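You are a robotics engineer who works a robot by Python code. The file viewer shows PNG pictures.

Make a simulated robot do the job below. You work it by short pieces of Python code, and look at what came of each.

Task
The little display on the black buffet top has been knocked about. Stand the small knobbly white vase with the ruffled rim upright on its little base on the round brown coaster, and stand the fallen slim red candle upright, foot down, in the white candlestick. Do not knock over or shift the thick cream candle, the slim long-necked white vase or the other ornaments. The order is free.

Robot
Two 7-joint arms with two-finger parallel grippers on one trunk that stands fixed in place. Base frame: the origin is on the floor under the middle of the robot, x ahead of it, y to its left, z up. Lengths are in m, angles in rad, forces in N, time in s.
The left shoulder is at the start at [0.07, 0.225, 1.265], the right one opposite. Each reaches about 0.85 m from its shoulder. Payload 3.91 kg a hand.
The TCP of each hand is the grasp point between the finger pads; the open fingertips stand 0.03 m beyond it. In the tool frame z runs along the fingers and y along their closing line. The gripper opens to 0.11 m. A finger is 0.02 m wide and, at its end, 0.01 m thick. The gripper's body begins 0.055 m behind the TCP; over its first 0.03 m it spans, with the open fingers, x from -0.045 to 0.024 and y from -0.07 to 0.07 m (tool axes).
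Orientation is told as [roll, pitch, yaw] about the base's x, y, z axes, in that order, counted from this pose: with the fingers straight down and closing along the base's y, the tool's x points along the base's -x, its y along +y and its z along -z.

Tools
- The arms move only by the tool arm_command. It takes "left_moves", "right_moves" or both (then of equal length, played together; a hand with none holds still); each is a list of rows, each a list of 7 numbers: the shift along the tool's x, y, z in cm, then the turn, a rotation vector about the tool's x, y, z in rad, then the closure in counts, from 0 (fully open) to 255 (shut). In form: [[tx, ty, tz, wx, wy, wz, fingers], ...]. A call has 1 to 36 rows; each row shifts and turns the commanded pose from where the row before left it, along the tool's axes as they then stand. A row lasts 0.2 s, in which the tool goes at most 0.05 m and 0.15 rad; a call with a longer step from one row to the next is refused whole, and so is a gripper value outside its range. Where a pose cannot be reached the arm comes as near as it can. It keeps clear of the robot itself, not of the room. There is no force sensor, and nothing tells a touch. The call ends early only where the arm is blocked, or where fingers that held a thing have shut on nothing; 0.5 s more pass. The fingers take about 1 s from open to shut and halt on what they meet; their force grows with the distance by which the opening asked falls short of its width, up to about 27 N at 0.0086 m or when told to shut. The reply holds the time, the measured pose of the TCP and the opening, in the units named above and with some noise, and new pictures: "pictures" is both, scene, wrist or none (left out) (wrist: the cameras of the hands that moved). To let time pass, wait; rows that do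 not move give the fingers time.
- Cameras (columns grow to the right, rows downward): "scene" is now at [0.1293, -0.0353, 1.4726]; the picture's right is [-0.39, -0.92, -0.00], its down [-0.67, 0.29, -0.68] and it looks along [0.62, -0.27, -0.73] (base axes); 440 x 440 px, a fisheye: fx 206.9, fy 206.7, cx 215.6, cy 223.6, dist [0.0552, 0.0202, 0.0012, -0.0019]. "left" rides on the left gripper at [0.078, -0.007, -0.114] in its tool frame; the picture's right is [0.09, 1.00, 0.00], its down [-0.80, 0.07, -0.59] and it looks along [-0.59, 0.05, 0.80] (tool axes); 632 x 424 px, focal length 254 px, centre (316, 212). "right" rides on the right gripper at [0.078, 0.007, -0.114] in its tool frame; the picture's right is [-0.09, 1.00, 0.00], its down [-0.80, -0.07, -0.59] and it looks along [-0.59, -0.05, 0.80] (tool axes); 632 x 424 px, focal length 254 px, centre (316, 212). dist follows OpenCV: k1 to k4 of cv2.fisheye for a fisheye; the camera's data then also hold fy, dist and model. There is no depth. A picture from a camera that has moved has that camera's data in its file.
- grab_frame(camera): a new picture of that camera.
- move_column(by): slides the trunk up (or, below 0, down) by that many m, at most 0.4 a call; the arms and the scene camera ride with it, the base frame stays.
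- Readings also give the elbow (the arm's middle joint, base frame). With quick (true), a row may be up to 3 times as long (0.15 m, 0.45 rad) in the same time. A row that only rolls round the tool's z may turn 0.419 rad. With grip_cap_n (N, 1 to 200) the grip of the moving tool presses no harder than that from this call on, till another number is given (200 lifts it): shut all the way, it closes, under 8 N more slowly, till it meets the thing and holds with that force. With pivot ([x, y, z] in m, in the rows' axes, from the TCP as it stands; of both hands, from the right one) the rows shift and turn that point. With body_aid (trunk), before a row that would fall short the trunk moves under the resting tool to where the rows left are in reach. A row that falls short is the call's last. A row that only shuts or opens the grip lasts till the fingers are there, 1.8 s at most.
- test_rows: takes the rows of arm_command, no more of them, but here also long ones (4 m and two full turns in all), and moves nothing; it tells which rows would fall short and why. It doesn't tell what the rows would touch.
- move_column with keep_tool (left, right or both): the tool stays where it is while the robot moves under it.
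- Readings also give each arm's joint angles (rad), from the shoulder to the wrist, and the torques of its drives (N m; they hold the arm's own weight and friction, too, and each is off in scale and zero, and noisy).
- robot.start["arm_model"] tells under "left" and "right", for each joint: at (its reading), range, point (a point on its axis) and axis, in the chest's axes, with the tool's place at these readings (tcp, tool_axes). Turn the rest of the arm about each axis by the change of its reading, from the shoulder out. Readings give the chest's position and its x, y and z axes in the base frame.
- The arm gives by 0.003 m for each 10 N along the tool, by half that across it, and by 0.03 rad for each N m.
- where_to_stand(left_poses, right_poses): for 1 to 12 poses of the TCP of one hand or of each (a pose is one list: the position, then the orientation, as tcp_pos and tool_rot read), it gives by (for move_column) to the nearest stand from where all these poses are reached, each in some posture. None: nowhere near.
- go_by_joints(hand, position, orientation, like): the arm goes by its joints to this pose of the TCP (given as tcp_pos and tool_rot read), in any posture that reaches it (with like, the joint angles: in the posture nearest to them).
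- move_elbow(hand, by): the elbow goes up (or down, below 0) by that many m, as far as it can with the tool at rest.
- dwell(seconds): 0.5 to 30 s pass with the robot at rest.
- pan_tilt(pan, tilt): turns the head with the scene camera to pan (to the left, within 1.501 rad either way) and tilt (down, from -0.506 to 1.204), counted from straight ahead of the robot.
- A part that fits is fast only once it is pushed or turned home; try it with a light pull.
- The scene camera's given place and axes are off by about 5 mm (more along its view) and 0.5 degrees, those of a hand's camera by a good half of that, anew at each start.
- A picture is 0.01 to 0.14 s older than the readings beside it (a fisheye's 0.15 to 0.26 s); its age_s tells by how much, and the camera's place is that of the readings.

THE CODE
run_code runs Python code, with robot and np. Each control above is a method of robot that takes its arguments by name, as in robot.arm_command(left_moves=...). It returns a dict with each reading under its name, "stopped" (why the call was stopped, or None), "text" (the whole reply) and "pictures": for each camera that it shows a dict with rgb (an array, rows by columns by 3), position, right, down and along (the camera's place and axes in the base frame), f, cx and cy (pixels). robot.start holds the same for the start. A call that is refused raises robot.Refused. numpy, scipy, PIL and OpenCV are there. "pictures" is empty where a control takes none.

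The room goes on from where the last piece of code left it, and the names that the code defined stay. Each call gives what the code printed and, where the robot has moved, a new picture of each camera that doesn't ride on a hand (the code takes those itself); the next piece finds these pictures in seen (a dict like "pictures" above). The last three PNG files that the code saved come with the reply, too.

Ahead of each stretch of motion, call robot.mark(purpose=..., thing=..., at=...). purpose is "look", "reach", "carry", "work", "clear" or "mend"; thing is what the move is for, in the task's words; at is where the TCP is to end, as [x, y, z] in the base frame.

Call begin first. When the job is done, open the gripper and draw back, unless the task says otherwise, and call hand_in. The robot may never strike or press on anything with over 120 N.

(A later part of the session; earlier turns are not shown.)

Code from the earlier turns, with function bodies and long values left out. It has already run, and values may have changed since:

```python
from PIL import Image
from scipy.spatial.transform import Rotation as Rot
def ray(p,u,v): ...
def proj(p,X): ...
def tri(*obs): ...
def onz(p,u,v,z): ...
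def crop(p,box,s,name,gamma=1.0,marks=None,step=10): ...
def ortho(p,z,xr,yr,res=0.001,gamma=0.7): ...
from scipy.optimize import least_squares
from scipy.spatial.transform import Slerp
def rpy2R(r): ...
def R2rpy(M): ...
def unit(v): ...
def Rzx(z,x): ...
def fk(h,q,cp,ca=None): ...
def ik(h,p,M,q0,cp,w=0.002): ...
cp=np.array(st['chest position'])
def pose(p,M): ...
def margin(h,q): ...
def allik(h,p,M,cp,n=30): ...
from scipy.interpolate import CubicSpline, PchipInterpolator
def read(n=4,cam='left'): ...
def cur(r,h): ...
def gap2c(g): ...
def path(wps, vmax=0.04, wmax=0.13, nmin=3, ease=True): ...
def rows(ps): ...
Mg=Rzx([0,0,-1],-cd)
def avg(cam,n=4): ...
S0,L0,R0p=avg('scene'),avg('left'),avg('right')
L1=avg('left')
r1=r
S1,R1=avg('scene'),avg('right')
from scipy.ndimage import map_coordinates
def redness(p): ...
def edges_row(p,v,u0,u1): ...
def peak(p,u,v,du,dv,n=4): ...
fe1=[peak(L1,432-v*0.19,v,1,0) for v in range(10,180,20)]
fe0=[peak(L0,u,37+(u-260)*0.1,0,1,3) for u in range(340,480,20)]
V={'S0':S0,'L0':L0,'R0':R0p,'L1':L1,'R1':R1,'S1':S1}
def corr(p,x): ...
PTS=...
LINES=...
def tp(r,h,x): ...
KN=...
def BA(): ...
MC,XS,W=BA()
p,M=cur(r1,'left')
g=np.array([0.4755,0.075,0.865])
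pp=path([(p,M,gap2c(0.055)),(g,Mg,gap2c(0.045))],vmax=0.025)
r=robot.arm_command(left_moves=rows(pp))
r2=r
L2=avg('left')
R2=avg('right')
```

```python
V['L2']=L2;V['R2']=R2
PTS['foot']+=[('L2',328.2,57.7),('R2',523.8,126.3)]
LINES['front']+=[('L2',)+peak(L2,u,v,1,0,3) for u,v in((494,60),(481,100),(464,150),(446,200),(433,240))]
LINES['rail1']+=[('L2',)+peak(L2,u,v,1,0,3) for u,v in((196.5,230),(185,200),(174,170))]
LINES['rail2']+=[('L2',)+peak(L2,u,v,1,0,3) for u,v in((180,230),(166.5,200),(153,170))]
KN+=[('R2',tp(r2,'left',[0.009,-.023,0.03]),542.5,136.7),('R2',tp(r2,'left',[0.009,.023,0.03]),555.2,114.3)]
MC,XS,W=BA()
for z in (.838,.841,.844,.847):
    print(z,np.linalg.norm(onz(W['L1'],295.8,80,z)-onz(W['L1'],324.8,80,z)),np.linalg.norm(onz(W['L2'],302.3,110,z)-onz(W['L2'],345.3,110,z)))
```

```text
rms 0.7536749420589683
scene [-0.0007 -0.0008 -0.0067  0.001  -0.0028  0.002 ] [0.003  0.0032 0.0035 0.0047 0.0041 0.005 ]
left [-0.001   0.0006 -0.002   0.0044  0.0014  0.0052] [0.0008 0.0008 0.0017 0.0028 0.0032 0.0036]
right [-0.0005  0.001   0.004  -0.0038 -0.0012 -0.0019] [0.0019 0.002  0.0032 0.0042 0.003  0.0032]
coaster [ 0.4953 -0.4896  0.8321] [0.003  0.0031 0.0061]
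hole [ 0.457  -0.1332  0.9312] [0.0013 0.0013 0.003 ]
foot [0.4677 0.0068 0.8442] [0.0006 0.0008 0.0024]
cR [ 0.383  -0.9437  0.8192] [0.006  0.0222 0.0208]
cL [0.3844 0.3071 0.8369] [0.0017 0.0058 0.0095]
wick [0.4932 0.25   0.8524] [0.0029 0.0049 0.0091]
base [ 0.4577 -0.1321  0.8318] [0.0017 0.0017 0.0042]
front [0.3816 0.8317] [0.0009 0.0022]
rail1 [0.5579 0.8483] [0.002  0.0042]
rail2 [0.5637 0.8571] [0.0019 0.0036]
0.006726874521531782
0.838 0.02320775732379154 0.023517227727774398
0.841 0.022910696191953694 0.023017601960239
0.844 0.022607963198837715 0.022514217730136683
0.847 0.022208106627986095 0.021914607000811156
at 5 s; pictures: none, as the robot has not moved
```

```python
r=robot.arm_command(left_moves=[[0,0.05,0.15,0,0,0,255],[0,0,0,0,0,0,255]]);print(r['text']);r3=r
L3=avg('left')
crop(L3,(100,0,500,260),4,'a.png',0.6)
p,M=cur(r3,'left')
ft=np.array([0.0686,0.0,0.0222])
b=np.radians(-55);Mp=Rzx([np.cos(b),np.sin(b),0],[0,0,-1])
ax=unit([-1,0,0.018])
Mp=Rot.align_vectors([[0,0,1]],[Mp@ax])[0].as_matrix()@Mp
hole=np.array([0.457,-0.1332,0.9312])
pe=hole+[0,0,0.012]-Mp@ft
sl=Slerp([0,1],Rot.from_matrix([M,Mp]))
wps=[(p,M,255),(p+[-0.003,0,0.05],M,255),(np.array([0.45,0.01,1.0]),sl(0.5).as_matrix(),255),(pe+[0,0.012,0.02],Mp,255),(pe,Mp,255)]
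pp=path(wps,vmax=0.03)
print(len(pp),robot.test_rows(left_moves=rows(pp))['text'])
q=np.array(r3['left_joint angles'])
for p_,M_,c in pp:
    q,e=ik('left',p_,M_,q,cp);print(q.round(2),round(e,4),(p_+M_@ft).round(3),(p_+M_@(ft+ax*0.245)).round(3),(p_+M_@[0.1,0,-0.114]).round(3))
```

```text
time: 6.0
left_tcp_pos: [0.4761, 0.0751, 0.8662]
left_tool_rot: [0.0, -0.002, 1.45]
left_finger_gap: 0.0189
left_joint angles: [1.731, 0.248, -2.257, 1.583, -0.922, 0.145, -1.93]
left_joint torques: [12.45, 0.06, 6.57, -0.59, 0.06, 0.19, -0.15]
left_elbow: [0.3629, 0.2832, 1.3014]
right_tcp_pos: [0.3253, -0.4278, 1.2788]
right_tool_rot: [0.002, -0.003, 0.001]
right_finger_gap: 0.1096
right_joint angles: [0.269, 2.56, -0.072, 1.911, -1.464, 0.99, 1.785]
right_joint torques: [5.41, 7.39, 4.96, -6.1, 0.0, -0.01, 0.0]
right_elbow: [0.0231, -0.3914, 1.5098]
left joints allow a turn about the tool's z of: [1.222, -5.236]
trunk travel left (down, up): [-0.76, 0.18]
chest position: [0.0052, -0.0012, 1.2647]
chest axes: [[1.0, 0.0, -0.0033], [0.0, 1.0, 0.0013], [0.0033, -0.0013, 1.0]]
head pan, tilt: [-0.405, 0.82]
24 left hand would fall short: row 17, 18, 19, 20, 21, 22 (row 17: the arm would meet the robot's body; short by 0.013 m and 0.14 rad; another posture of the arm reaches the last pose; with body_aid the robot looks for a place from which the rows are in reach)
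[ 1.72  0.24 -2.26  1.56 -0.92  0.15 -1.94] 0.0 [0.468 0.007 0.844] [0.497 0.25  0.84 ] [ 0.464 -0.024  0.98 ]
[ 1.75  0.25 -2.25  1.59 -0.94  0.16 -1.93] 0.0 [0.467 0.007 0.856] [0.497 0.25  0.852] [ 0.463 -0.024  0.992]
[ 1.8   0.27 -2.23  1.63 -0.97  0.19 -1.92] 0.0 [0.466 0.007 0.88 ] [0.495 0.25  0.876] [ 0.462 -0.024  1.016]
[ 1.86  0.28 -2.21  1.7  -0.99  0.16 -1.92] 0.0 [0.462 0.007 0.9  ] [0.502 0.249 0.9  ] [ 0.451 -0.025  1.035]
[ 1.91  0.28 -2.22  1.8  -0.98  0.05 -1.93] 0.0 [0.456 0.007 0.911] [0.518 0.244 0.923] [ 0.428 -0.027  1.044]
[ 1.96  0.27 -2.22  1.88 -0.98 -0.05 -1.95] 0.0 [0.45  0.005 0.92 ] [0.532 0.234 0.945] [ 0.405 -0.029  1.048]
[ 1.99  0.25 -2.23  1.96 -0.98 -0.16 -1.97] 0.0 [0.444 0.001 0.927] [0.545 0.221 0.967] [ 0.384 -0.031  1.049]
[ 2.02  0.22 -2.23  2.02 -0.97 -0.27 -1.98] 0.0 [ 0.439 -0.003  0.933] [0.555 0.205 0.989] [ 0.364 -0.032  1.047]
[ 2.05  0.19 -2.24  2.07 -0.97 -0.39 -2.  ] 0.0 [ 0.434 -0.009  0.937] [0.564 0.186 1.01 ] [ 0.346 -0.032  1.042]
[ 2.06  0.14 -2.25  2.12 -0.97 -0.5  -2.02] 0.0 [ 0.431 -0.014  0.94 ] [0.57  0.166 1.032] [ 0.33  -0.031  1.035]
[ 2.08  0.09 -2.27  2.15 -0.97 -0.62 -2.04] 0.0 [ 0.429 -0.02   0.942] [0.573 0.144 1.052] [ 0.318 -0.03   1.027]
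[ 2.08  0.04 -2.29  2.18 -0.97 -0.74 -2.06] 0.0 [ 0.427 -0.026  0.944] [0.575 0.121 1.073] [ 0.308 -0.026  1.017]
[ 2.09 -0.01 -2.32  2.19 -0.95 -0.86 -2.1 ] 0.0 [ 0.427 -0.032  0.945] [0.574 0.098 1.093] [ 0.302 -0.022  1.006]
[ 2.1  -0.07 -2.36  2.2  -0.91 -0.98 -2.15] 0.0 [ 0.428 -0.037  0.947] [0.571 0.074 1.112] [ 0.298 -0.017  0.995]
[ 2.12 -0.14 -2.41  2.21 -0.85 -1.08 -2.2 ] 0.0 [ 0.43  -0.044  0.949] [0.565 0.05  1.13 ] [ 0.298 -0.012  0.985]
[ 2.16 -0.24 -2.47  2.2  -0.79 -1.18 -2.23] 0.0 [ 0.432 -0.052  0.951] [0.556 0.026 1.148] [ 0.301 -0.008  0.975]
[ 2.19 -0.36 -2.54  2.19 -0.73 -1.26 -2.23] 0.0 [ 0.435 -0.06   0.954] [0.545 0.001 1.164] [ 0.307 -0.005  0.965]
[ 2.18 -0.4  -2.57  2.17 -0.67 -1.36 -2.35] 0.0041 [ 0.438 -0.069  0.956] [ 0.532 -0.024  1.177] [ 0.315 -0.002  0.956]
[ 2.13 -0.4  -2.57  2.14 -0.67 -1.46 -2.47] 0.0137 [ 0.442 -0.08   0.958] [ 0.517 -0.048  1.189] [ 0.327 -0.001  0.949]
[ 1.88 -0.4  -2.57  2.   -1.47 -1.7  -1.91] 0.0146 [ 0.446 -0.091  0.96 ] [ 0.5   -0.072  1.198] [ 0.34  -0.002  0.942]
[ 1.85 -0.4  -2.57  1.96 -1.47 -1.79 -2.01] 0.0212 [ 0.451 -0.104  0.962] [ 0.482 -0.094  1.205] [ 0.356 -0.004  0.936]
[ 1.82 -0.4  -2.57  1.92 -1.47 -1.87 -2.11] 0.0311 [ 0.456 -0.117  0.963] [ 0.462 -0.115  1.208] [ 0.374 -0.009  0.931]
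[ 1.77 -0.4  -2.57  1.88 -1.47 -1.91 -2.15] 0.037 [ 0.457 -0.127  0.955] [ 0.457 -0.127  1.2  ] [ 0.379 -0.016  0.921]
[ 1.72 -0.4  -2.57  1.84 -1.47 -1.92 -2.18] 0.0404 [ 0.457 -0.133  0.943] [ 0.457 -0.133  1.188] [ 0.379 -0.022  0.909]
at 6 s; pictures: scene, a.png
```

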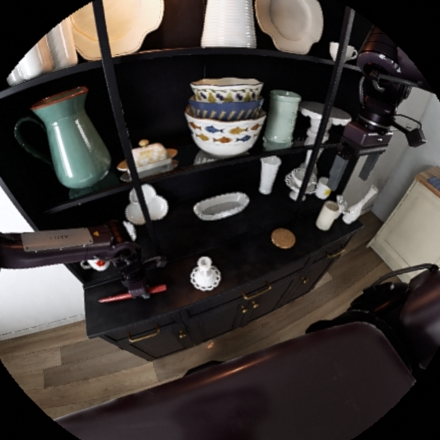

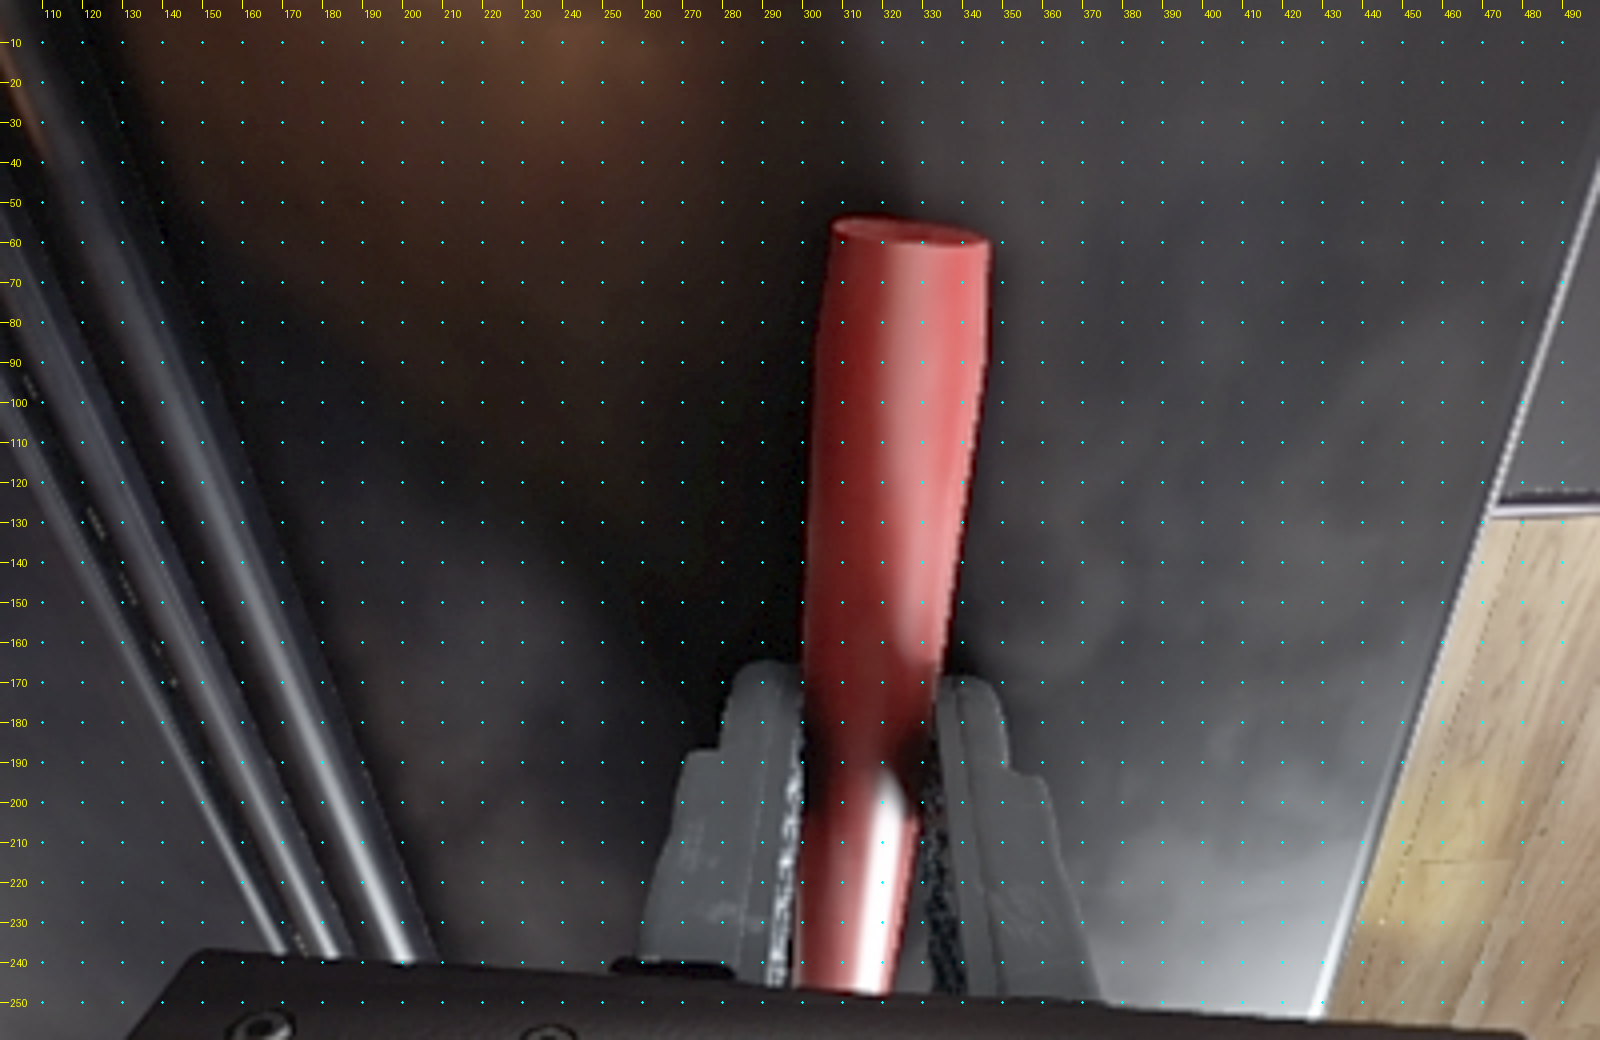

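```python
q3=np.array(r3['left_joint angles'])
def place(b,dz=0.012):
    b=np.radians(b);Mp=Rzx([np.cos(b),np.sin(b),0],[0,0,-1])
    Mp=Rot.align_vectors([[0,0,1]],[Mp@ax])[0].as_matrix()@Mp
    return hole+[0,0,dz]-Mp@ft,Mp
for dz in (0,):
  for b in (-90,-70,-50,-30,-15,0,15,30,45,60,75,90):
    pe,Mp=place(b);s=allik('left',pe,Mp,cp+[0,0,dz],20)
    s=sorted(s,key=lambda q:np.abs(q-q3).max())
    print(dz,b,len(s))
    for q in s[:3]: print('    ',q.round(2),round(margin('left',q),2))
    sl=Slerp([0,1],Rot.from_matrix([M,Mp]))
    wps=[(p,M,255),(p+[-0.003,0,0.05],M,255),(np.array([0.45,0.01,1.0]),sl(0.5).as_matrix(),255),(pe+[0,0.012,0.02],Mp,255),(pe-[0,0,0.04],Mp,255)]
    print('   ',robot.test_rows(left_moves=rows(path(wps,vmax=0.03)))['text'])
```

```text
0 -90 9
     [ 0.35  0.15 -0.43  1.48 -1.15  0.21  0.27] 0.31
     [ 0.65  0.51 -1.06  1.59 -0.49  0.51  0.67] 0.91
     [ 0.66  0.51 -1.07  1.59 -0.49  0.51  0.67] 0.92
    left hand would fall short: row 14, 15, 16, 17, 18, 19, 20, 21, 22, 23, 24, 25 (row 14: joint 3, 7 at its end (1 is at the shoulder); short by 0.008 m and 0.122 rad; another posture of the arm reaches the last pose; with body_aid the robot looks for a place from which the rows are in reach)
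0 -70 5
     [ 0.04  0.13 -0.41  1.78 -0.8  -0.02  0.24] 0.53
     [ 0.44  0.56 -1.05  1.83 -0.16  0.14  0.64] 0.68
     [ 0.53  0.6  -1.18  1.84 -0.05  0.15  0.71] 0.68
    left hand would fall short: row 15, 16, 17, 18, 19, 20, 21, 22, 23 (row 15: joint 3, 7 at its end (1 is at the shoulder); short by 0.01 m and 0.14 rad; another posture of the arm reaches the last pose; with body_aid the robot looks for a place from which the rows are in reach)
0 -50 9
     [-0.12  0.18 -0.65  1.94 -0.2  -0.13  0.1 ] 0.57
     [-0.38 -0.38 -0.22  1.9  -0.76 -0.29 -0.3 ] 0.02
     [-0.39 -0.4  -0.21  1.9  -0.77 -0.3  -0.31] 0.0
    left hand would fall short: row 18, 19, 20, 21 (row 18: the arm would meet the robot's body; short by 0.013 m and 0.14 rad; another posture of the arm reaches the last pose; with body_aid the robot looks for a place from which the rows are in reach)
0 -30 13
     [ 1.75 -0.31 -2.38  1.87 -0.92 -1.65 -2.92] 0.09
     [-0.06  0.16 -1.03  1.91  0.52 -0.15 -0.06] 0.56
     [-0.15  0.09 -0.93  1.91  0.41 -0.12 -0.13] 0.49
    left hand would fall short: row 13, 14, 15, 16, 17, 18, 19, 20, 21, 22 (row 13: the arm would meet the robot's body; short by 0.005 m and 0.052 rad; another posture of the arm reaches the last pose; with body_aid the robot looks for a place from which the rows are in reach)
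0 -15 10
     [-0.   -0.   -1.21  1.76  0.95 -0.09 -0.15] 0.4
     [ 0.19  0.05 -1.39  1.73  1.14 -0.22 -0.04] 0.33
     [-0.33 -0.19 -0.91  1.81  0.55  0.08 -0.4 ] 0.22
    left hand would fall short: row 12, 13, 14, 15, 16, 17, 18, 19, 20, 21 (row 12: the arm would meet the robot's body; short by 0.016 m and 0.122 rad; another posture of the arm reaches the last pose; with body_aid the robot looks for a place from which the rows are in reach)
0 0 8
     [-0.24 -0.33 -1.04  1.59  0.95  0.23 -0.36] 0.07
     [-0.09 -0.27 -1.16  1.55  1.13  0.12 -0.25] 0.13
     [-0.36 -0.4  -0.94  1.62  0.78  0.32 -0.46] 0.0
    left hand would fall short: row 10, 11, 12, 13, 14, 15, 16, 17, 18, 19 (row 10: the arm would meet the robot's body; short by 0.005 m and 0.052 rad; another posture of the arm reaches the last pose; with body_aid the robot looks for a place from which the rows are in reach)
0 15 0
    left hand would fall short: row 9, 10, 11, 12, 13, 14, 15, 16, 17, 18 (row 9: the arm would meet the robot's body; short by 0.003 m and 0.035 rad; no clear posture reaches the last pose from here; it does with the tool turned by [-0.052, 0.175, -0.192] rad about the base axes; with body_aid the robot looks for a place from which the rows are in reach)
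0 30 0
    left hand would fall short: row 9, 10, 11, 12, 13, 14, 15, 16, 17, 18 (row 9: the arm would meet the robot's body; short by 0.016 m and 0.122 rad; no clear posture reaches the last pose from here; it does with the tool turned by [-0.175, 0.332, -0.367] rad about the base axes; with body_aid the robot looks for a place from which the rows are in reach)
0 45 0
    left hand would fall short: row 8, 9, 10, 11, 12, 13, 14, 15, 16, 17 (row 8: the arm would meet the robot's body; short by 0.008 m and 0.052 rad; no clear posture reaches the last pose from here; it does with the tool turned by [-0.262, 0.262, -0.367] rad about the base axes; with body_aid the robot looks for a place from which the rows are in reach)
0 60 0
    left hand would fall short: row 8, 9, 10, 11, 12, 13, 14, 15, 16, 17 (row 8: the arm would meet the robot's body; short by 0.019 m and 0.14 rad; no clear posture reaches the last pose from here; with body_aid the robot looks for a place from which the rows are in reach)
0 75 0
    left hand would fall short: row 8, 9, 10, 11, 12, 13, 14, 15, 16, 17 (row 8: joint 5 at its end (1 is at the shoulder); short by 0.02 m and 0.14 rad; no clear posture reaches the last pose from here; with body_aid the robot looks for a place from which the rows are in reach)
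0 90 0
    left hand would fall short: row 7, 8, 9, 10, 11, 12, 13, 14, 15, 16, 17 (row 7: the arm would meet the robot's body; short by 0.005 m and 0.035 rad; no clear posture reaches the last pose from here; with body_aid the robot looks for a place from which the rows are in reach)
at 6 s; pictures: scene
```

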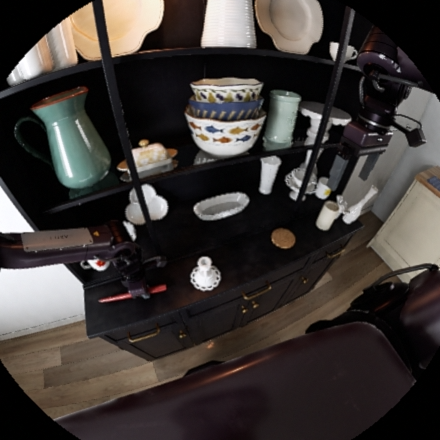

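```python
def ss(x): x=np.clip(x,0,1);return x*x*(3-2*x)
def trap(u,a=0.1):
    u=np.clip(u,0,1);v=1/(1-a)
    return np.where(u<a,v*u*u/(2*a),np.where(u>1-a,1-v*(1-u)**2/(2*a),v*(u-a/2)))
def carry(b,N=35):
    pe,Mp=place(b,0.010)
    sw=Rot.align_vectors([Mp[:,2]],[M[:,2]])[0]
    tw=Rot.from_matrix((sw.as_matrix()@M).T@Mp).as_rotvec()[2]
    if tw>0: tw-=2*np.pi
    fp=PchipInterpolator([0,0.03,0.12,0.3,0.55,0.8,0.93,1],[p,p+[0,0,0.01],p+[-0.012,0,0.07],[0.42,0.07,1.01],[0.41,0.03,1.04],[0.43,-0.06,1.04],pe+[-0.003,0.008,0.012],pe])
    out=[]
    for i in range(N+1):
        u=i/N
        out.append((fp(u),Rot.from_rotvec(sw.as_rotvec()*trap((u-0.12)/0.85,0.2)).as_matrix()@M@Rot.from_rotvec([0,0,tw*trap((u-0.04)/0.93,0.07)]).as_matrix(),255))
    return out,tw
for b in (-75,-70,-60,-65):
    pp,tw=carry(b);rw=np.array(rows(pp))
    print(b,tw,np.linalg.norm(rw[:,:3],axis=1).max(),np.linalg.norm(rw[:,3:6],axis=1).max(),robot.test_rows(left_moves=rows(pp)+[[4.5,0,0,0,0,0,255]])['text'])
q=q3
for p_,M_,c in pp:
    q,e=ik('left',p_,M_,q,cp);print(q.round(2),round(e,4),(p_+M_@ft).round(3),(p_+M_@(ft+ax*0.245)).round(3),(p_+M_@[0.11,0,-0.114]).round(3),fk('left',q,cp)[2][5].round(2))
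```

```text
-75 -3.5249493074957203 2.1808313208499186 0.1342442941059321 every row is in reach
-70 -3.612377641747344 2.180829351416566 0.13675543535816045 every row is in reach
-60 -3.787212003019017 2.1808254263007854 0.14181610839393385 every row is in reach
-65 -3.699798933746698 2.180827386566851 0.13928370758994033 every row is in reach
[ 1.72  0.24 -2.26  1.56 -0.92  0.15 -1.94] 0.0 [0.468 0.007 0.844] [0.497 0.25  0.84 ] [ 0.463 -0.034  0.98 ] [0.48 0.07 1.06]
[ 1.74  0.24 -2.25  1.58 -0.93  0.16 -1.93] 0.0 [0.468 0.007 0.853] [0.497 0.25  0.849] [ 0.463 -0.034  0.989] [0.48 0.07 1.07]
[ 1.78  0.26 -2.23  1.61 -0.96  0.18 -1.91] 0.0 [0.467 0.007 0.87 ] [0.494 0.25  0.866] [ 0.462 -0.034  1.006] [0.47 0.07 1.08]
[ 1.82  0.29 -2.2   1.66 -1.    0.19 -1.84] 0.0 [0.467 0.007 0.891] [0.479 0.251 0.887] [ 0.464 -0.035  1.027] [0.47 0.07 1.1 ]
[ 1.85  0.31 -2.16  1.7  -1.04  0.2  -1.72] 0.0 [0.469 0.007 0.911] [0.455 0.251 0.907] [ 0.471 -0.035  1.047] [0.46 0.07 1.12]
[ 1.87  0.34 -2.13  1.74 -1.08  0.2  -1.59] 0.0 [0.472 0.007 0.926] [0.428 0.248 0.921] [ 0.479 -0.033  1.062] [0.46 0.08 1.14]
[ 1.88  0.38 -2.09  1.8  -1.1   0.19 -1.45] 0.0 [0.472 0.009 0.941] [0.399 0.243 0.933] [ 0.484 -0.029  1.078] [0.45 0.08 1.15]
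[ 1.9   0.42 -2.05  1.86 -1.12  0.18 -1.31] 0.0 [0.472 0.011 0.957] [0.371 0.233 0.942] [ 0.486 -0.022  1.095] [0.44 0.08 1.17]
[ 1.91  0.48 -2.02  1.92 -1.12  0.16 -1.17] 0.0 [0.471 0.013 0.972] [0.344 0.221 0.948] [ 0.487 -0.013  1.111] [0.43 0.09 1.18]
[ 1.91  0.53 -1.99  1.98 -1.12  0.14 -1.04] 0.0 [0.47  0.016 0.985] [0.32  0.206 0.95 ] [ 0.488 -0.001  1.125] [0.42 0.09 1.19]
[ 1.91  0.6  -1.96  2.04 -1.09  0.11 -0.91] 0.0 [0.472 0.02  0.997] [0.299 0.188 0.95 ] [0.49  0.014 1.138] [0.41 0.1  1.19]
[ 1.9   0.66 -1.93  2.09 -1.06  0.07 -0.8 ] 0.0 [0.475 0.024 1.007] [0.284 0.166 0.948] [0.493 0.031 1.148] [0.4  0.11 1.2 ]
[ 1.88  0.72 -1.91  2.13 -1.02  0.04 -0.7 ] 0.0 [0.478 0.028 1.015] [0.272 0.143 0.947] [0.494 0.047 1.155] [0.39 0.12 1.2 ]
[ 1.86  0.78 -1.89  2.17 -0.98  0.01 -0.59] 0.0 [0.48  0.032 1.022] [0.262 0.116 0.948] [0.495 0.064 1.16 ] [0.38 0.13 1.2 ]
[ 1.84  0.83 -1.88  2.2  -0.94 -0.02 -0.49] 0.0 [0.482 0.035 1.028] [0.255 0.089 0.952] [0.495 0.08  1.162] [0.38 0.13 1.2 ]
[ 1.81  0.88 -1.86  2.23 -0.88 -0.05 -0.4 ] 0.0 [0.483 0.038 1.032] [0.25  0.06  0.958] [0.493 0.095 1.162] [0.37 0.14 1.2 ]
[ 1.78  0.92 -1.85  2.26 -0.83 -0.08 -0.31] 0.0 [0.483 0.04  1.034] [0.248 0.032 0.967] [0.491 0.11  1.158] [0.37 0.14 1.19]
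[ 1.75  0.96 -1.84  2.28 -0.76 -0.11 -0.23] 0.0 [0.483 0.041 1.035] [0.247 0.004 0.978] [0.488 0.122 1.152] [0.36 0.15 1.19]
[ 1.7   0.99 -1.83  2.29 -0.69 -0.14 -0.15] 0.0 [0.482 0.042 1.033] [ 0.249 -0.022  0.992] [0.483 0.134 1.142] [0.36 0.15 1.18]
[ 1.66  1.02 -1.83  2.3  -0.61 -0.16 -0.08] 0.0 [0.481 0.041 1.03 ] [ 0.253 -0.046  1.007] [0.479 0.143 1.129] [0.35 0.15 1.17]
[ 1.61  1.04 -1.83  2.31 -0.52 -0.18 -0.02] 0.0 [0.479 0.039 1.025] [ 0.259 -0.069  1.023] [0.473 0.15  1.114] [0.35 0.15 1.16]
[ 1.55  1.05 -1.83  2.31 -0.43 -0.2   0.04] 0.0 [0.478 0.034 1.02 ] [ 0.268 -0.089  1.042] [0.468 0.152 1.098] [0.35 0.15 1.15]
[ 1.49  1.05 -1.83  2.3  -0.33 -0.21  0.1 ] 0.0 [0.477 0.026 1.014] [ 0.278 -0.108  1.062] [0.463 0.152 1.08 ] [0.35 0.15 1.14]
[ 1.43  1.03 -1.83  2.28 -0.24 -0.22  0.15] 0.0 [0.476 0.017 1.007] [ 0.29  -0.123  1.083] [0.458 0.147 1.061] [0.35 0.15 1.13]
[ 1.37  1.01 -1.82  2.26 -0.14 -0.22  0.21] 0.0 [0.475 0.005 1.001] [ 0.303 -0.136  1.104] [0.453 0.139 1.042] [0.35 0.14 1.12]
[ 1.31  0.98 -1.81  2.23 -0.05 -0.21  0.27] 0.0 [ 0.474 -0.009  0.995] [ 0.317 -0.145  1.125] [0.448 0.128 1.023] [0.35 0.13 1.11]
[ 1.25  0.95 -1.8   2.2   0.04 -0.2   0.34] 0.0 [ 0.473 -0.023  0.989] [ 0.332 -0.15   1.145] [0.442 0.115 1.005] [0.35 0.13 1.1 ]
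[ 1.19  0.91 -1.79  2.17  0.13 -0.17  0.4 ] 0.0 [ 0.471 -0.039  0.984] [ 0.348 -0.151  1.163] [0.437 0.099 0.987] [0.35 0.12 1.09]
[ 1.13  0.87 -1.78  2.13  0.21 -0.14  0.47] 0.0 [ 0.469 -0.054  0.98 ] [ 0.364 -0.149  1.18 ] [0.431 0.082 0.97 ] [0.35 0.11 1.07]
[ 1.07  0.83 -1.76  2.08  0.27 -0.11  0.55] 0.0 [ 0.467 -0.071  0.975] [ 0.38  -0.145  1.192] [0.425 0.063 0.954] [0.35 0.1  1.06]
[ 1.02  0.78 -1.74  2.03  0.32 -0.07  0.64] 0.0 [ 0.465 -0.088  0.969] [ 0.399 -0.142  1.198] [0.419 0.043 0.939] [0.36 0.09 1.05]
[ 0.97  0.73 -1.72  1.98  0.35 -0.04  0.73] 0.0 [ 0.462 -0.104  0.962] [ 0.419 -0.138  1.201] [0.412 0.024 0.926] [0.36 0.08 1.04]
[ 0.93  0.69 -1.7   1.93  0.37 -0.01  0.82] 0.0 [ 0.459 -0.118  0.956] [ 0.438 -0.133  1.199] [0.405 0.008 0.915] [0.36 0.07 1.02]
[ 0.9   0.67 -1.69  1.9   0.38  0.01  0.89] 0.0 [ 0.456 -0.126  0.951] [ 0.451 -0.13   1.196] [ 0.4   -0.003  0.908] [0.36 0.07 1.02]
[ 0.89  0.65 -1.68  1.88  0.39  0.02  0.91] 0.0 [ 0.456 -0.131  0.946] [ 0.456 -0.131  1.191] [ 0.399 -0.008  0.902] [0.37 0.06 1.01]
[ 0.88  0.64 -1.69  1.86  0.4   0.03  0.9 ] 0.0 [ 0.457 -0.133  0.941] [ 0.457 -0.133  1.186] [ 0.4   -0.01   0.897] [0.37 0.06 1.01]
at 6 s; pictures: scene
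```

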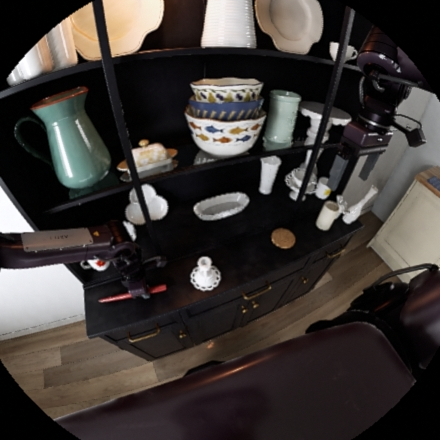

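```python
pp,tw=carry(-62)
robot.mark(purpose='carry',thing='slim red candle',at=[float(x) for x in place(-62,-0.028)[0]])
r=robot.arm_command(left_moves=rows(pp));print(r['text']);r4=r
print(pp[-1][0],pp[-1][1],cur(r4,'left'))
L4=avg('left');R4=avg('right');S4=avg('scene')
crop(L4,(200,0,450,260),5,'a.png',0.8)
crop(R4,(420,90,632,260),7,'b.png',0.9)
crop(S4,(160,180,250,300),10,'c.png',0.8)
```

```text
time: 7.8
left_tcp_pos: [0.4439, 0.0749, 0.9732]
left_tool_rot: [-0.006, 0.042, 1.987]
left_finger_gap: 0.0
left_joint angles: [1.89, 0.435, -2.044, 1.868, -1.129, 0.161, -1.319]
left_joint torques: [11.72, -0.26, 7.48, -1.63, 0.28, 0.04, -0.2]
left_elbow: [0.3379, 0.336, 1.3456]
right_tcp_pos: [0.3253, -0.4268, 1.28]
right_tool_rot: [0.002, -0.003, 0.001]
right_finger_gap: 0.1096
right_joint angles: [0.269, 2.56, -0.072, 1.909, -1.464, 0.99, 1.785]
right_joint torques: [4.81, 7.28, 4.92, -6.4, 0.08, -0.06, -0.01]
right_elbow: [0.0231, -0.3914, 1.5098]
left joints allow a turn about the tool's z of: [1.92, -4.363]
trunk travel left (down, up): [-0.76, 0.18]
chest position: [0.0038, -0.0001, 1.2646]
chest axes: [[1.0, 0.0, -0.0028], [0.0, 1.0, 0.0008], [0.0028, -0.0008, 1.0]]
head pan, tilt: [-0.405, 0.82]
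stopped in row 7 (left hand): the held thing left the tool; the commanded pose is now the measured one
[ 0.446  -0.1125  1.0094] [[ 0.0084  0.8829  0.4694]
 [-0.0159  0.4695 -0.8828]
 [-0.9998  0.      0.018 ]] (array([0.4439, 0.0749, 0.9732]), array([[ 0.4039, -0.9145,  0.0225],
       [-0.9138, -0.4045, -0.036 ],
       [ 0.042 , -0.006 , -0.9991]]))
at 8 s; pictures: scene, a.png, b.png, c.png
```

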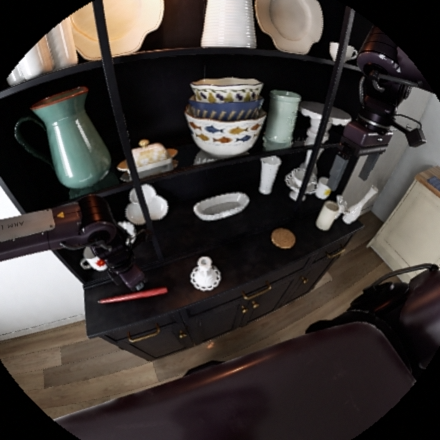

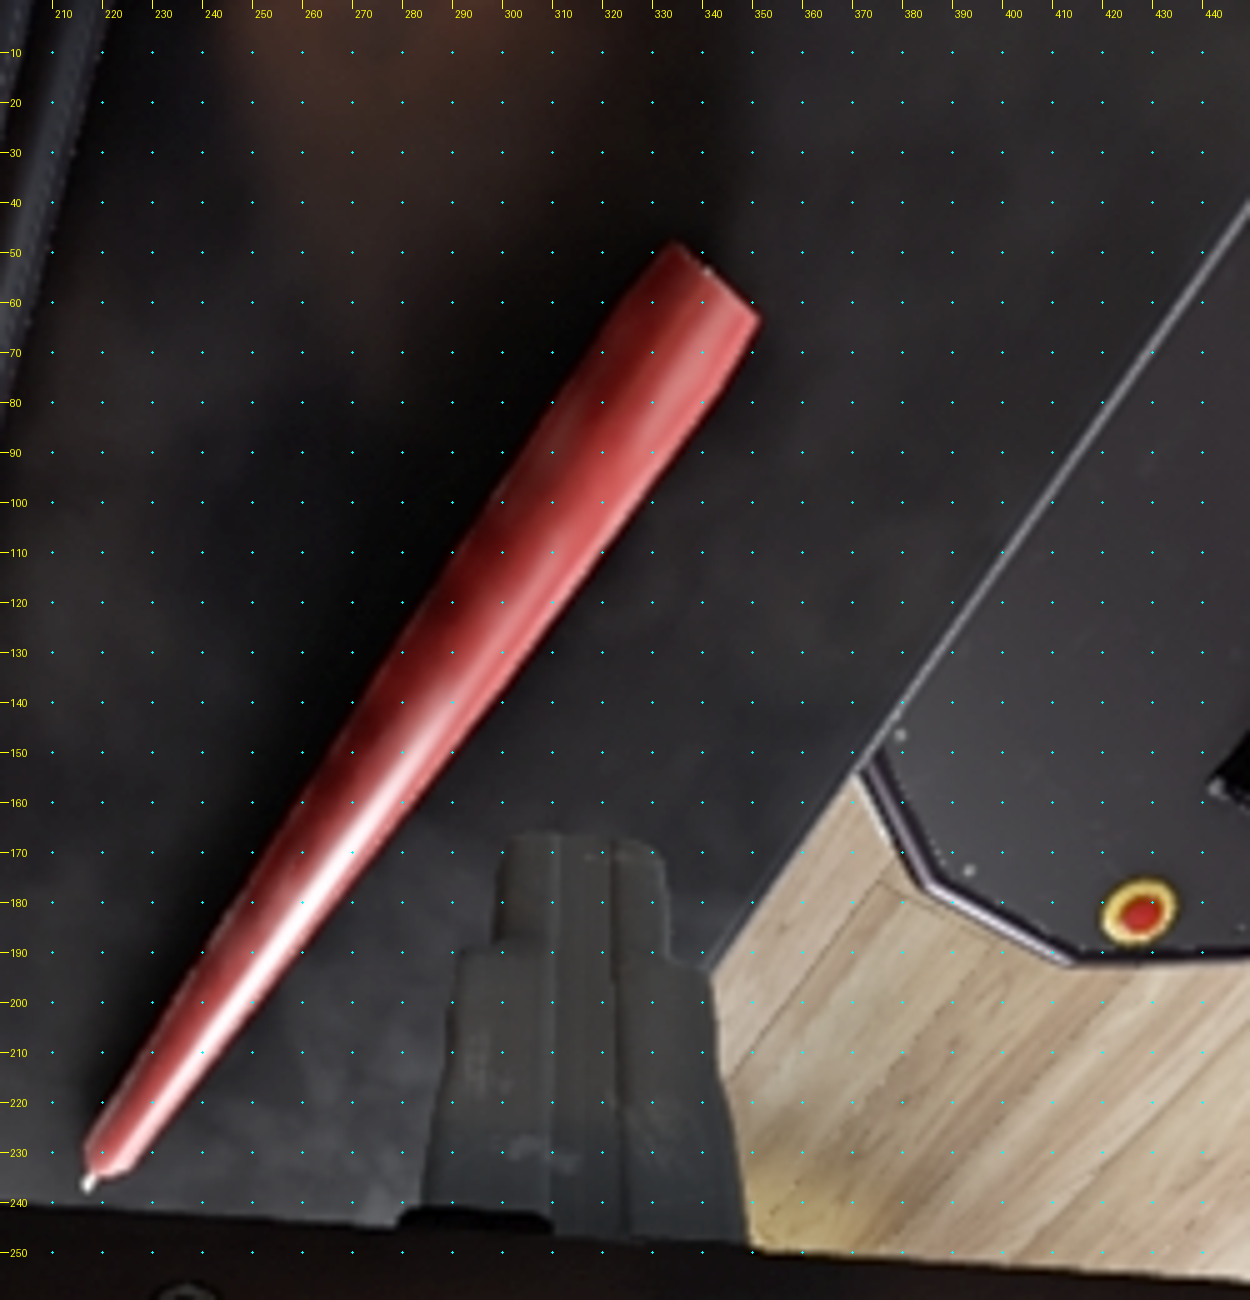

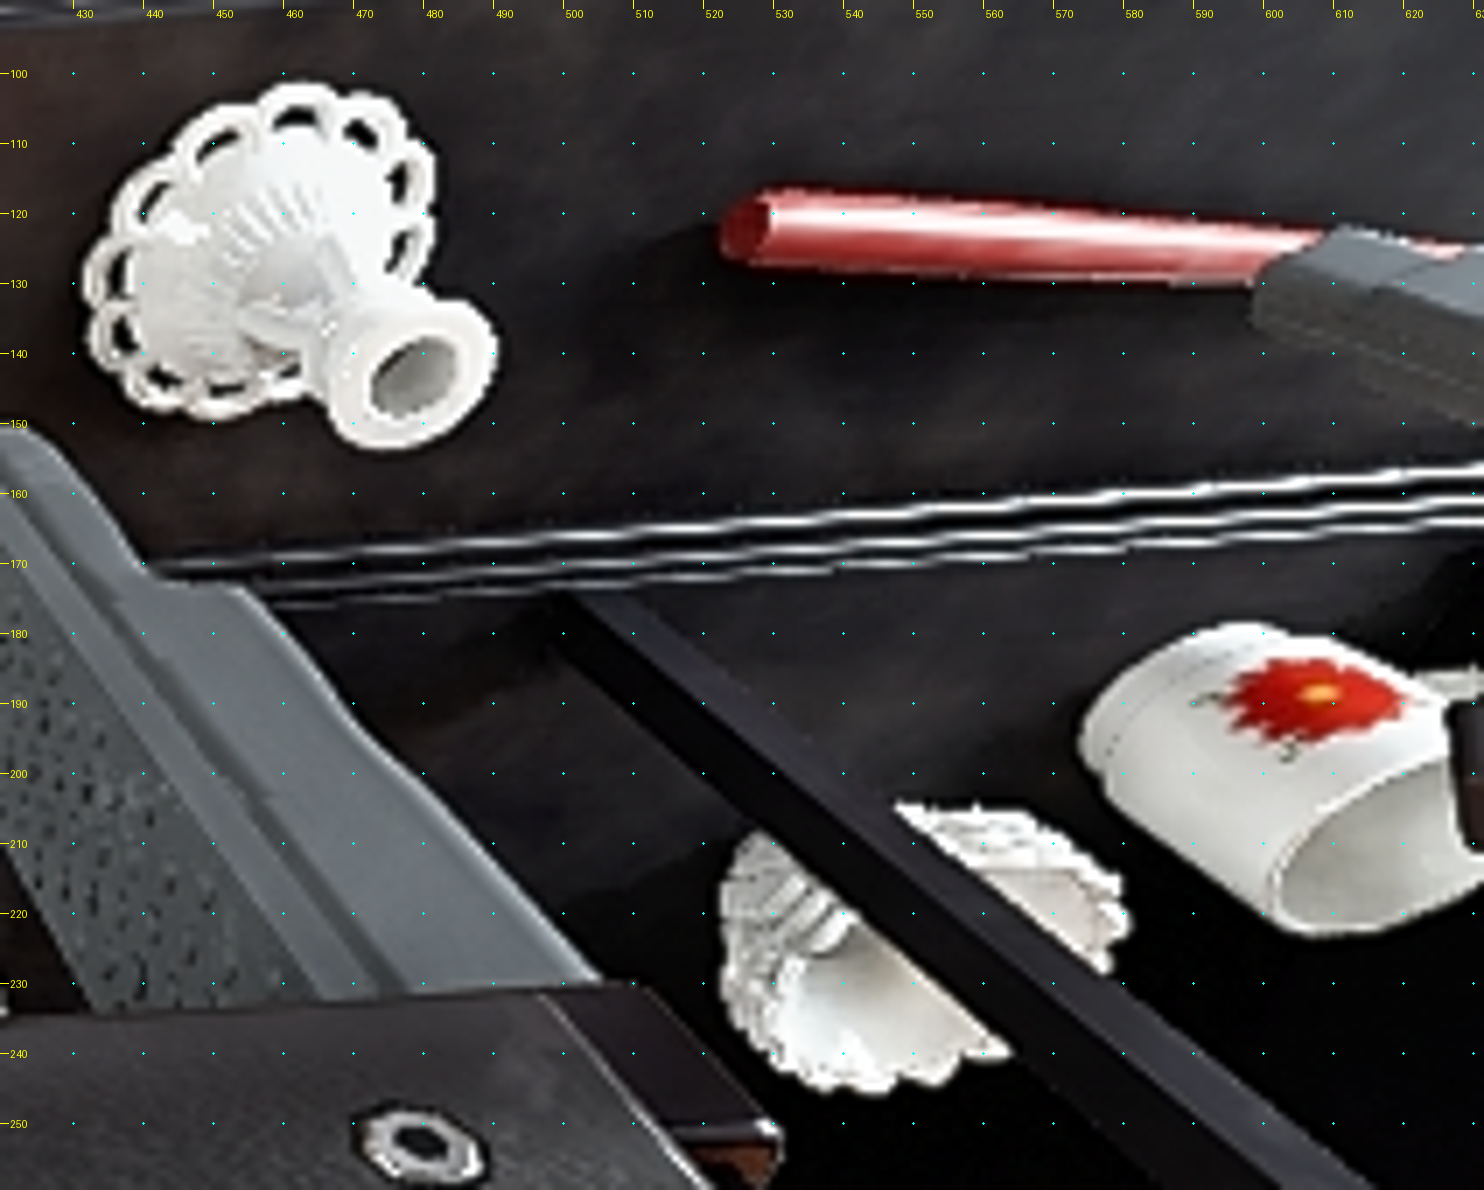

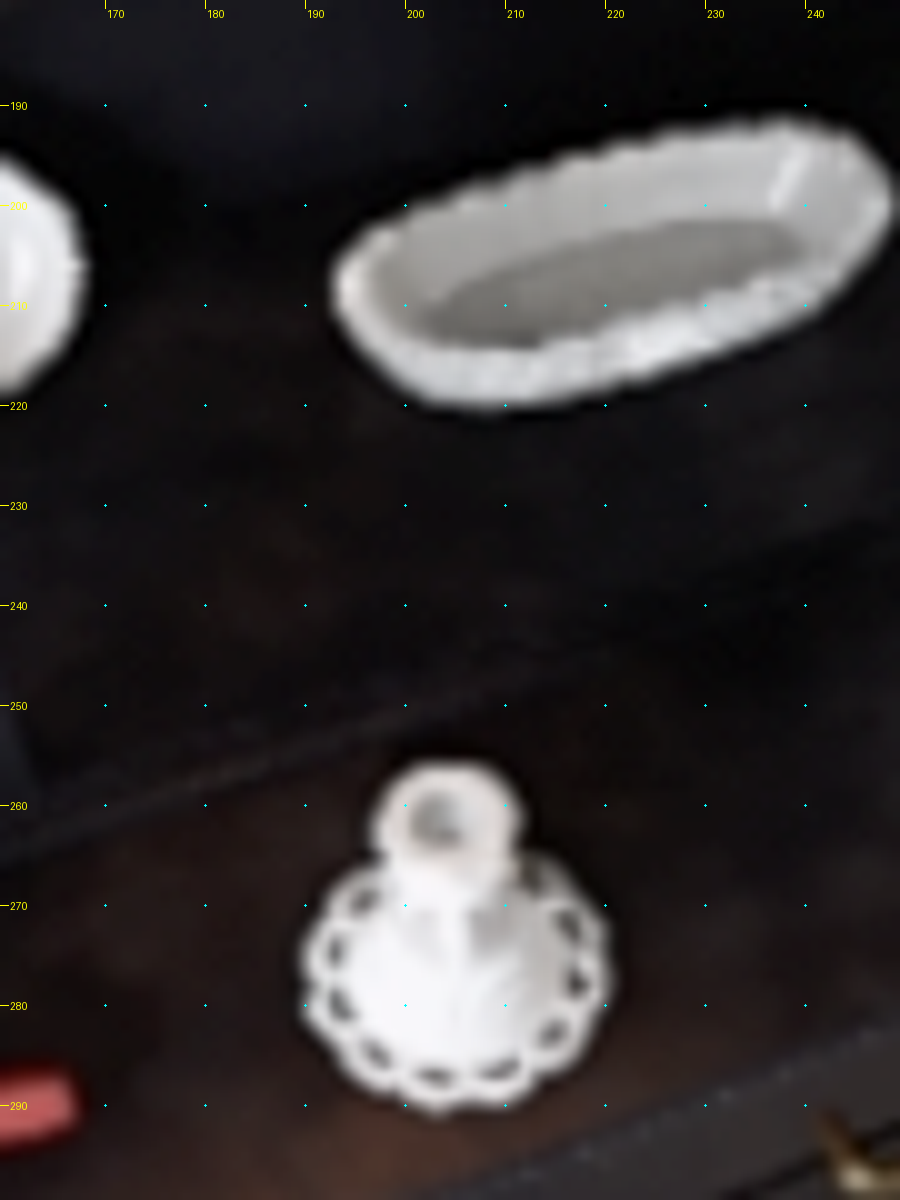

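```python
def montage(items,name,s=12,gamma=0.6,cols=4):
    ims=[]
    for p_,box in items:
        crop(p_,box,s,'/tmp/t.png',gamma,step=5);ims.append(Image.open('/tmp/t.png').copy())
    w=max(i.width for i in ims);h=max(i.height for i in ims)
    o=Image.new('RGB',(w*min(cols,len(ims)),h*((len(ims)+cols-1)//cols)))
    for k,i in enumerate(ims): o.paste(i,((k%cols)*w,(k//cols)*h))
    o.save(name)
montage([(L0,(205,152,240,200)),(L0,(390,165,425,213)),(L1,(248,152,283,200)),(L1,(348,162,383,210)),(L3,(275,155,310,203)),(L3,(320,158,355,206)),(L4,(298,158,333,206))],'a.png',s=11)
def chroma(p_):
    a=p_['rgb'].astype(float);return np.clip((a[...,0]-a[...,1])*6,0,255).astype(np.uint8)
Image.fromarray(np.hstack([chroma(x)[30:260,270:370] for x in (L1,L2,L3)])).resize((1500,1150),Image.BICUBIC).save('b.png')
for nm,p_,vs in (('L1',L1,(60,80,120,160)),('L2',L2,(80,110,170)),('L3',L3,(80,110,150))):
    for v in vs:
        a=p_['rgb'][v].astype(int);d=a[:,0]-a[:,1];i=np.where(d[285:360]>12)[0]+285
        print(nm,v,i[0],a[i[0]-4:i[0]+5,0],i[-1],a[i[-1]-5:i[-1]+4,0])
```

```text
L1 60 297 [ 5  4  4  7 22 44 45 46 49] 327 [207 219 209 167  77  24  20  20  21]
L1 80 296 [ 4  2  4  6 23 54 51 50 52] 325 [207 217 224 214 121  38  18  16  17]
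L1 120 295 [ 2  2  3  6 23 41 43 46 52] 321 [212 218 235 218 119  34  16  13  14]
L1 160 294 [ 2  3  3  7 22 35 40 42 50] 317 [222 206 210 195  98  24  16  15  16]
L2 80 305 [ 4  3  4  9 23 33 38 40 43] 349 [208 211 211 213 108  26  20  18  19]
L2 110 303 [ 2  2  3  6 20 34 36 38 40] 346 [202 203 194 184  90  22  16  15  16]
L2 170 301 [ 2  1  2 12 31 26 28 30 34] 336 [64 62 59 58 55 22  6  3  2]
L3 80 305 [ 4  3  4 12 28 33 36 40 42] 347 [208 210 202 198 100  26  20  18  19]
L3 110 303 [ 1  2  3 10 26 29 32 34 38] 344 [220 220 210 205 100  24  20  18  19]
L3 150 301 [ 1  2  2  8 24 34 35 37 39] 338 [193 202 199 187  94  20  12  10  11]
at 8 s; pictures: t.png, a.png, b.png
```

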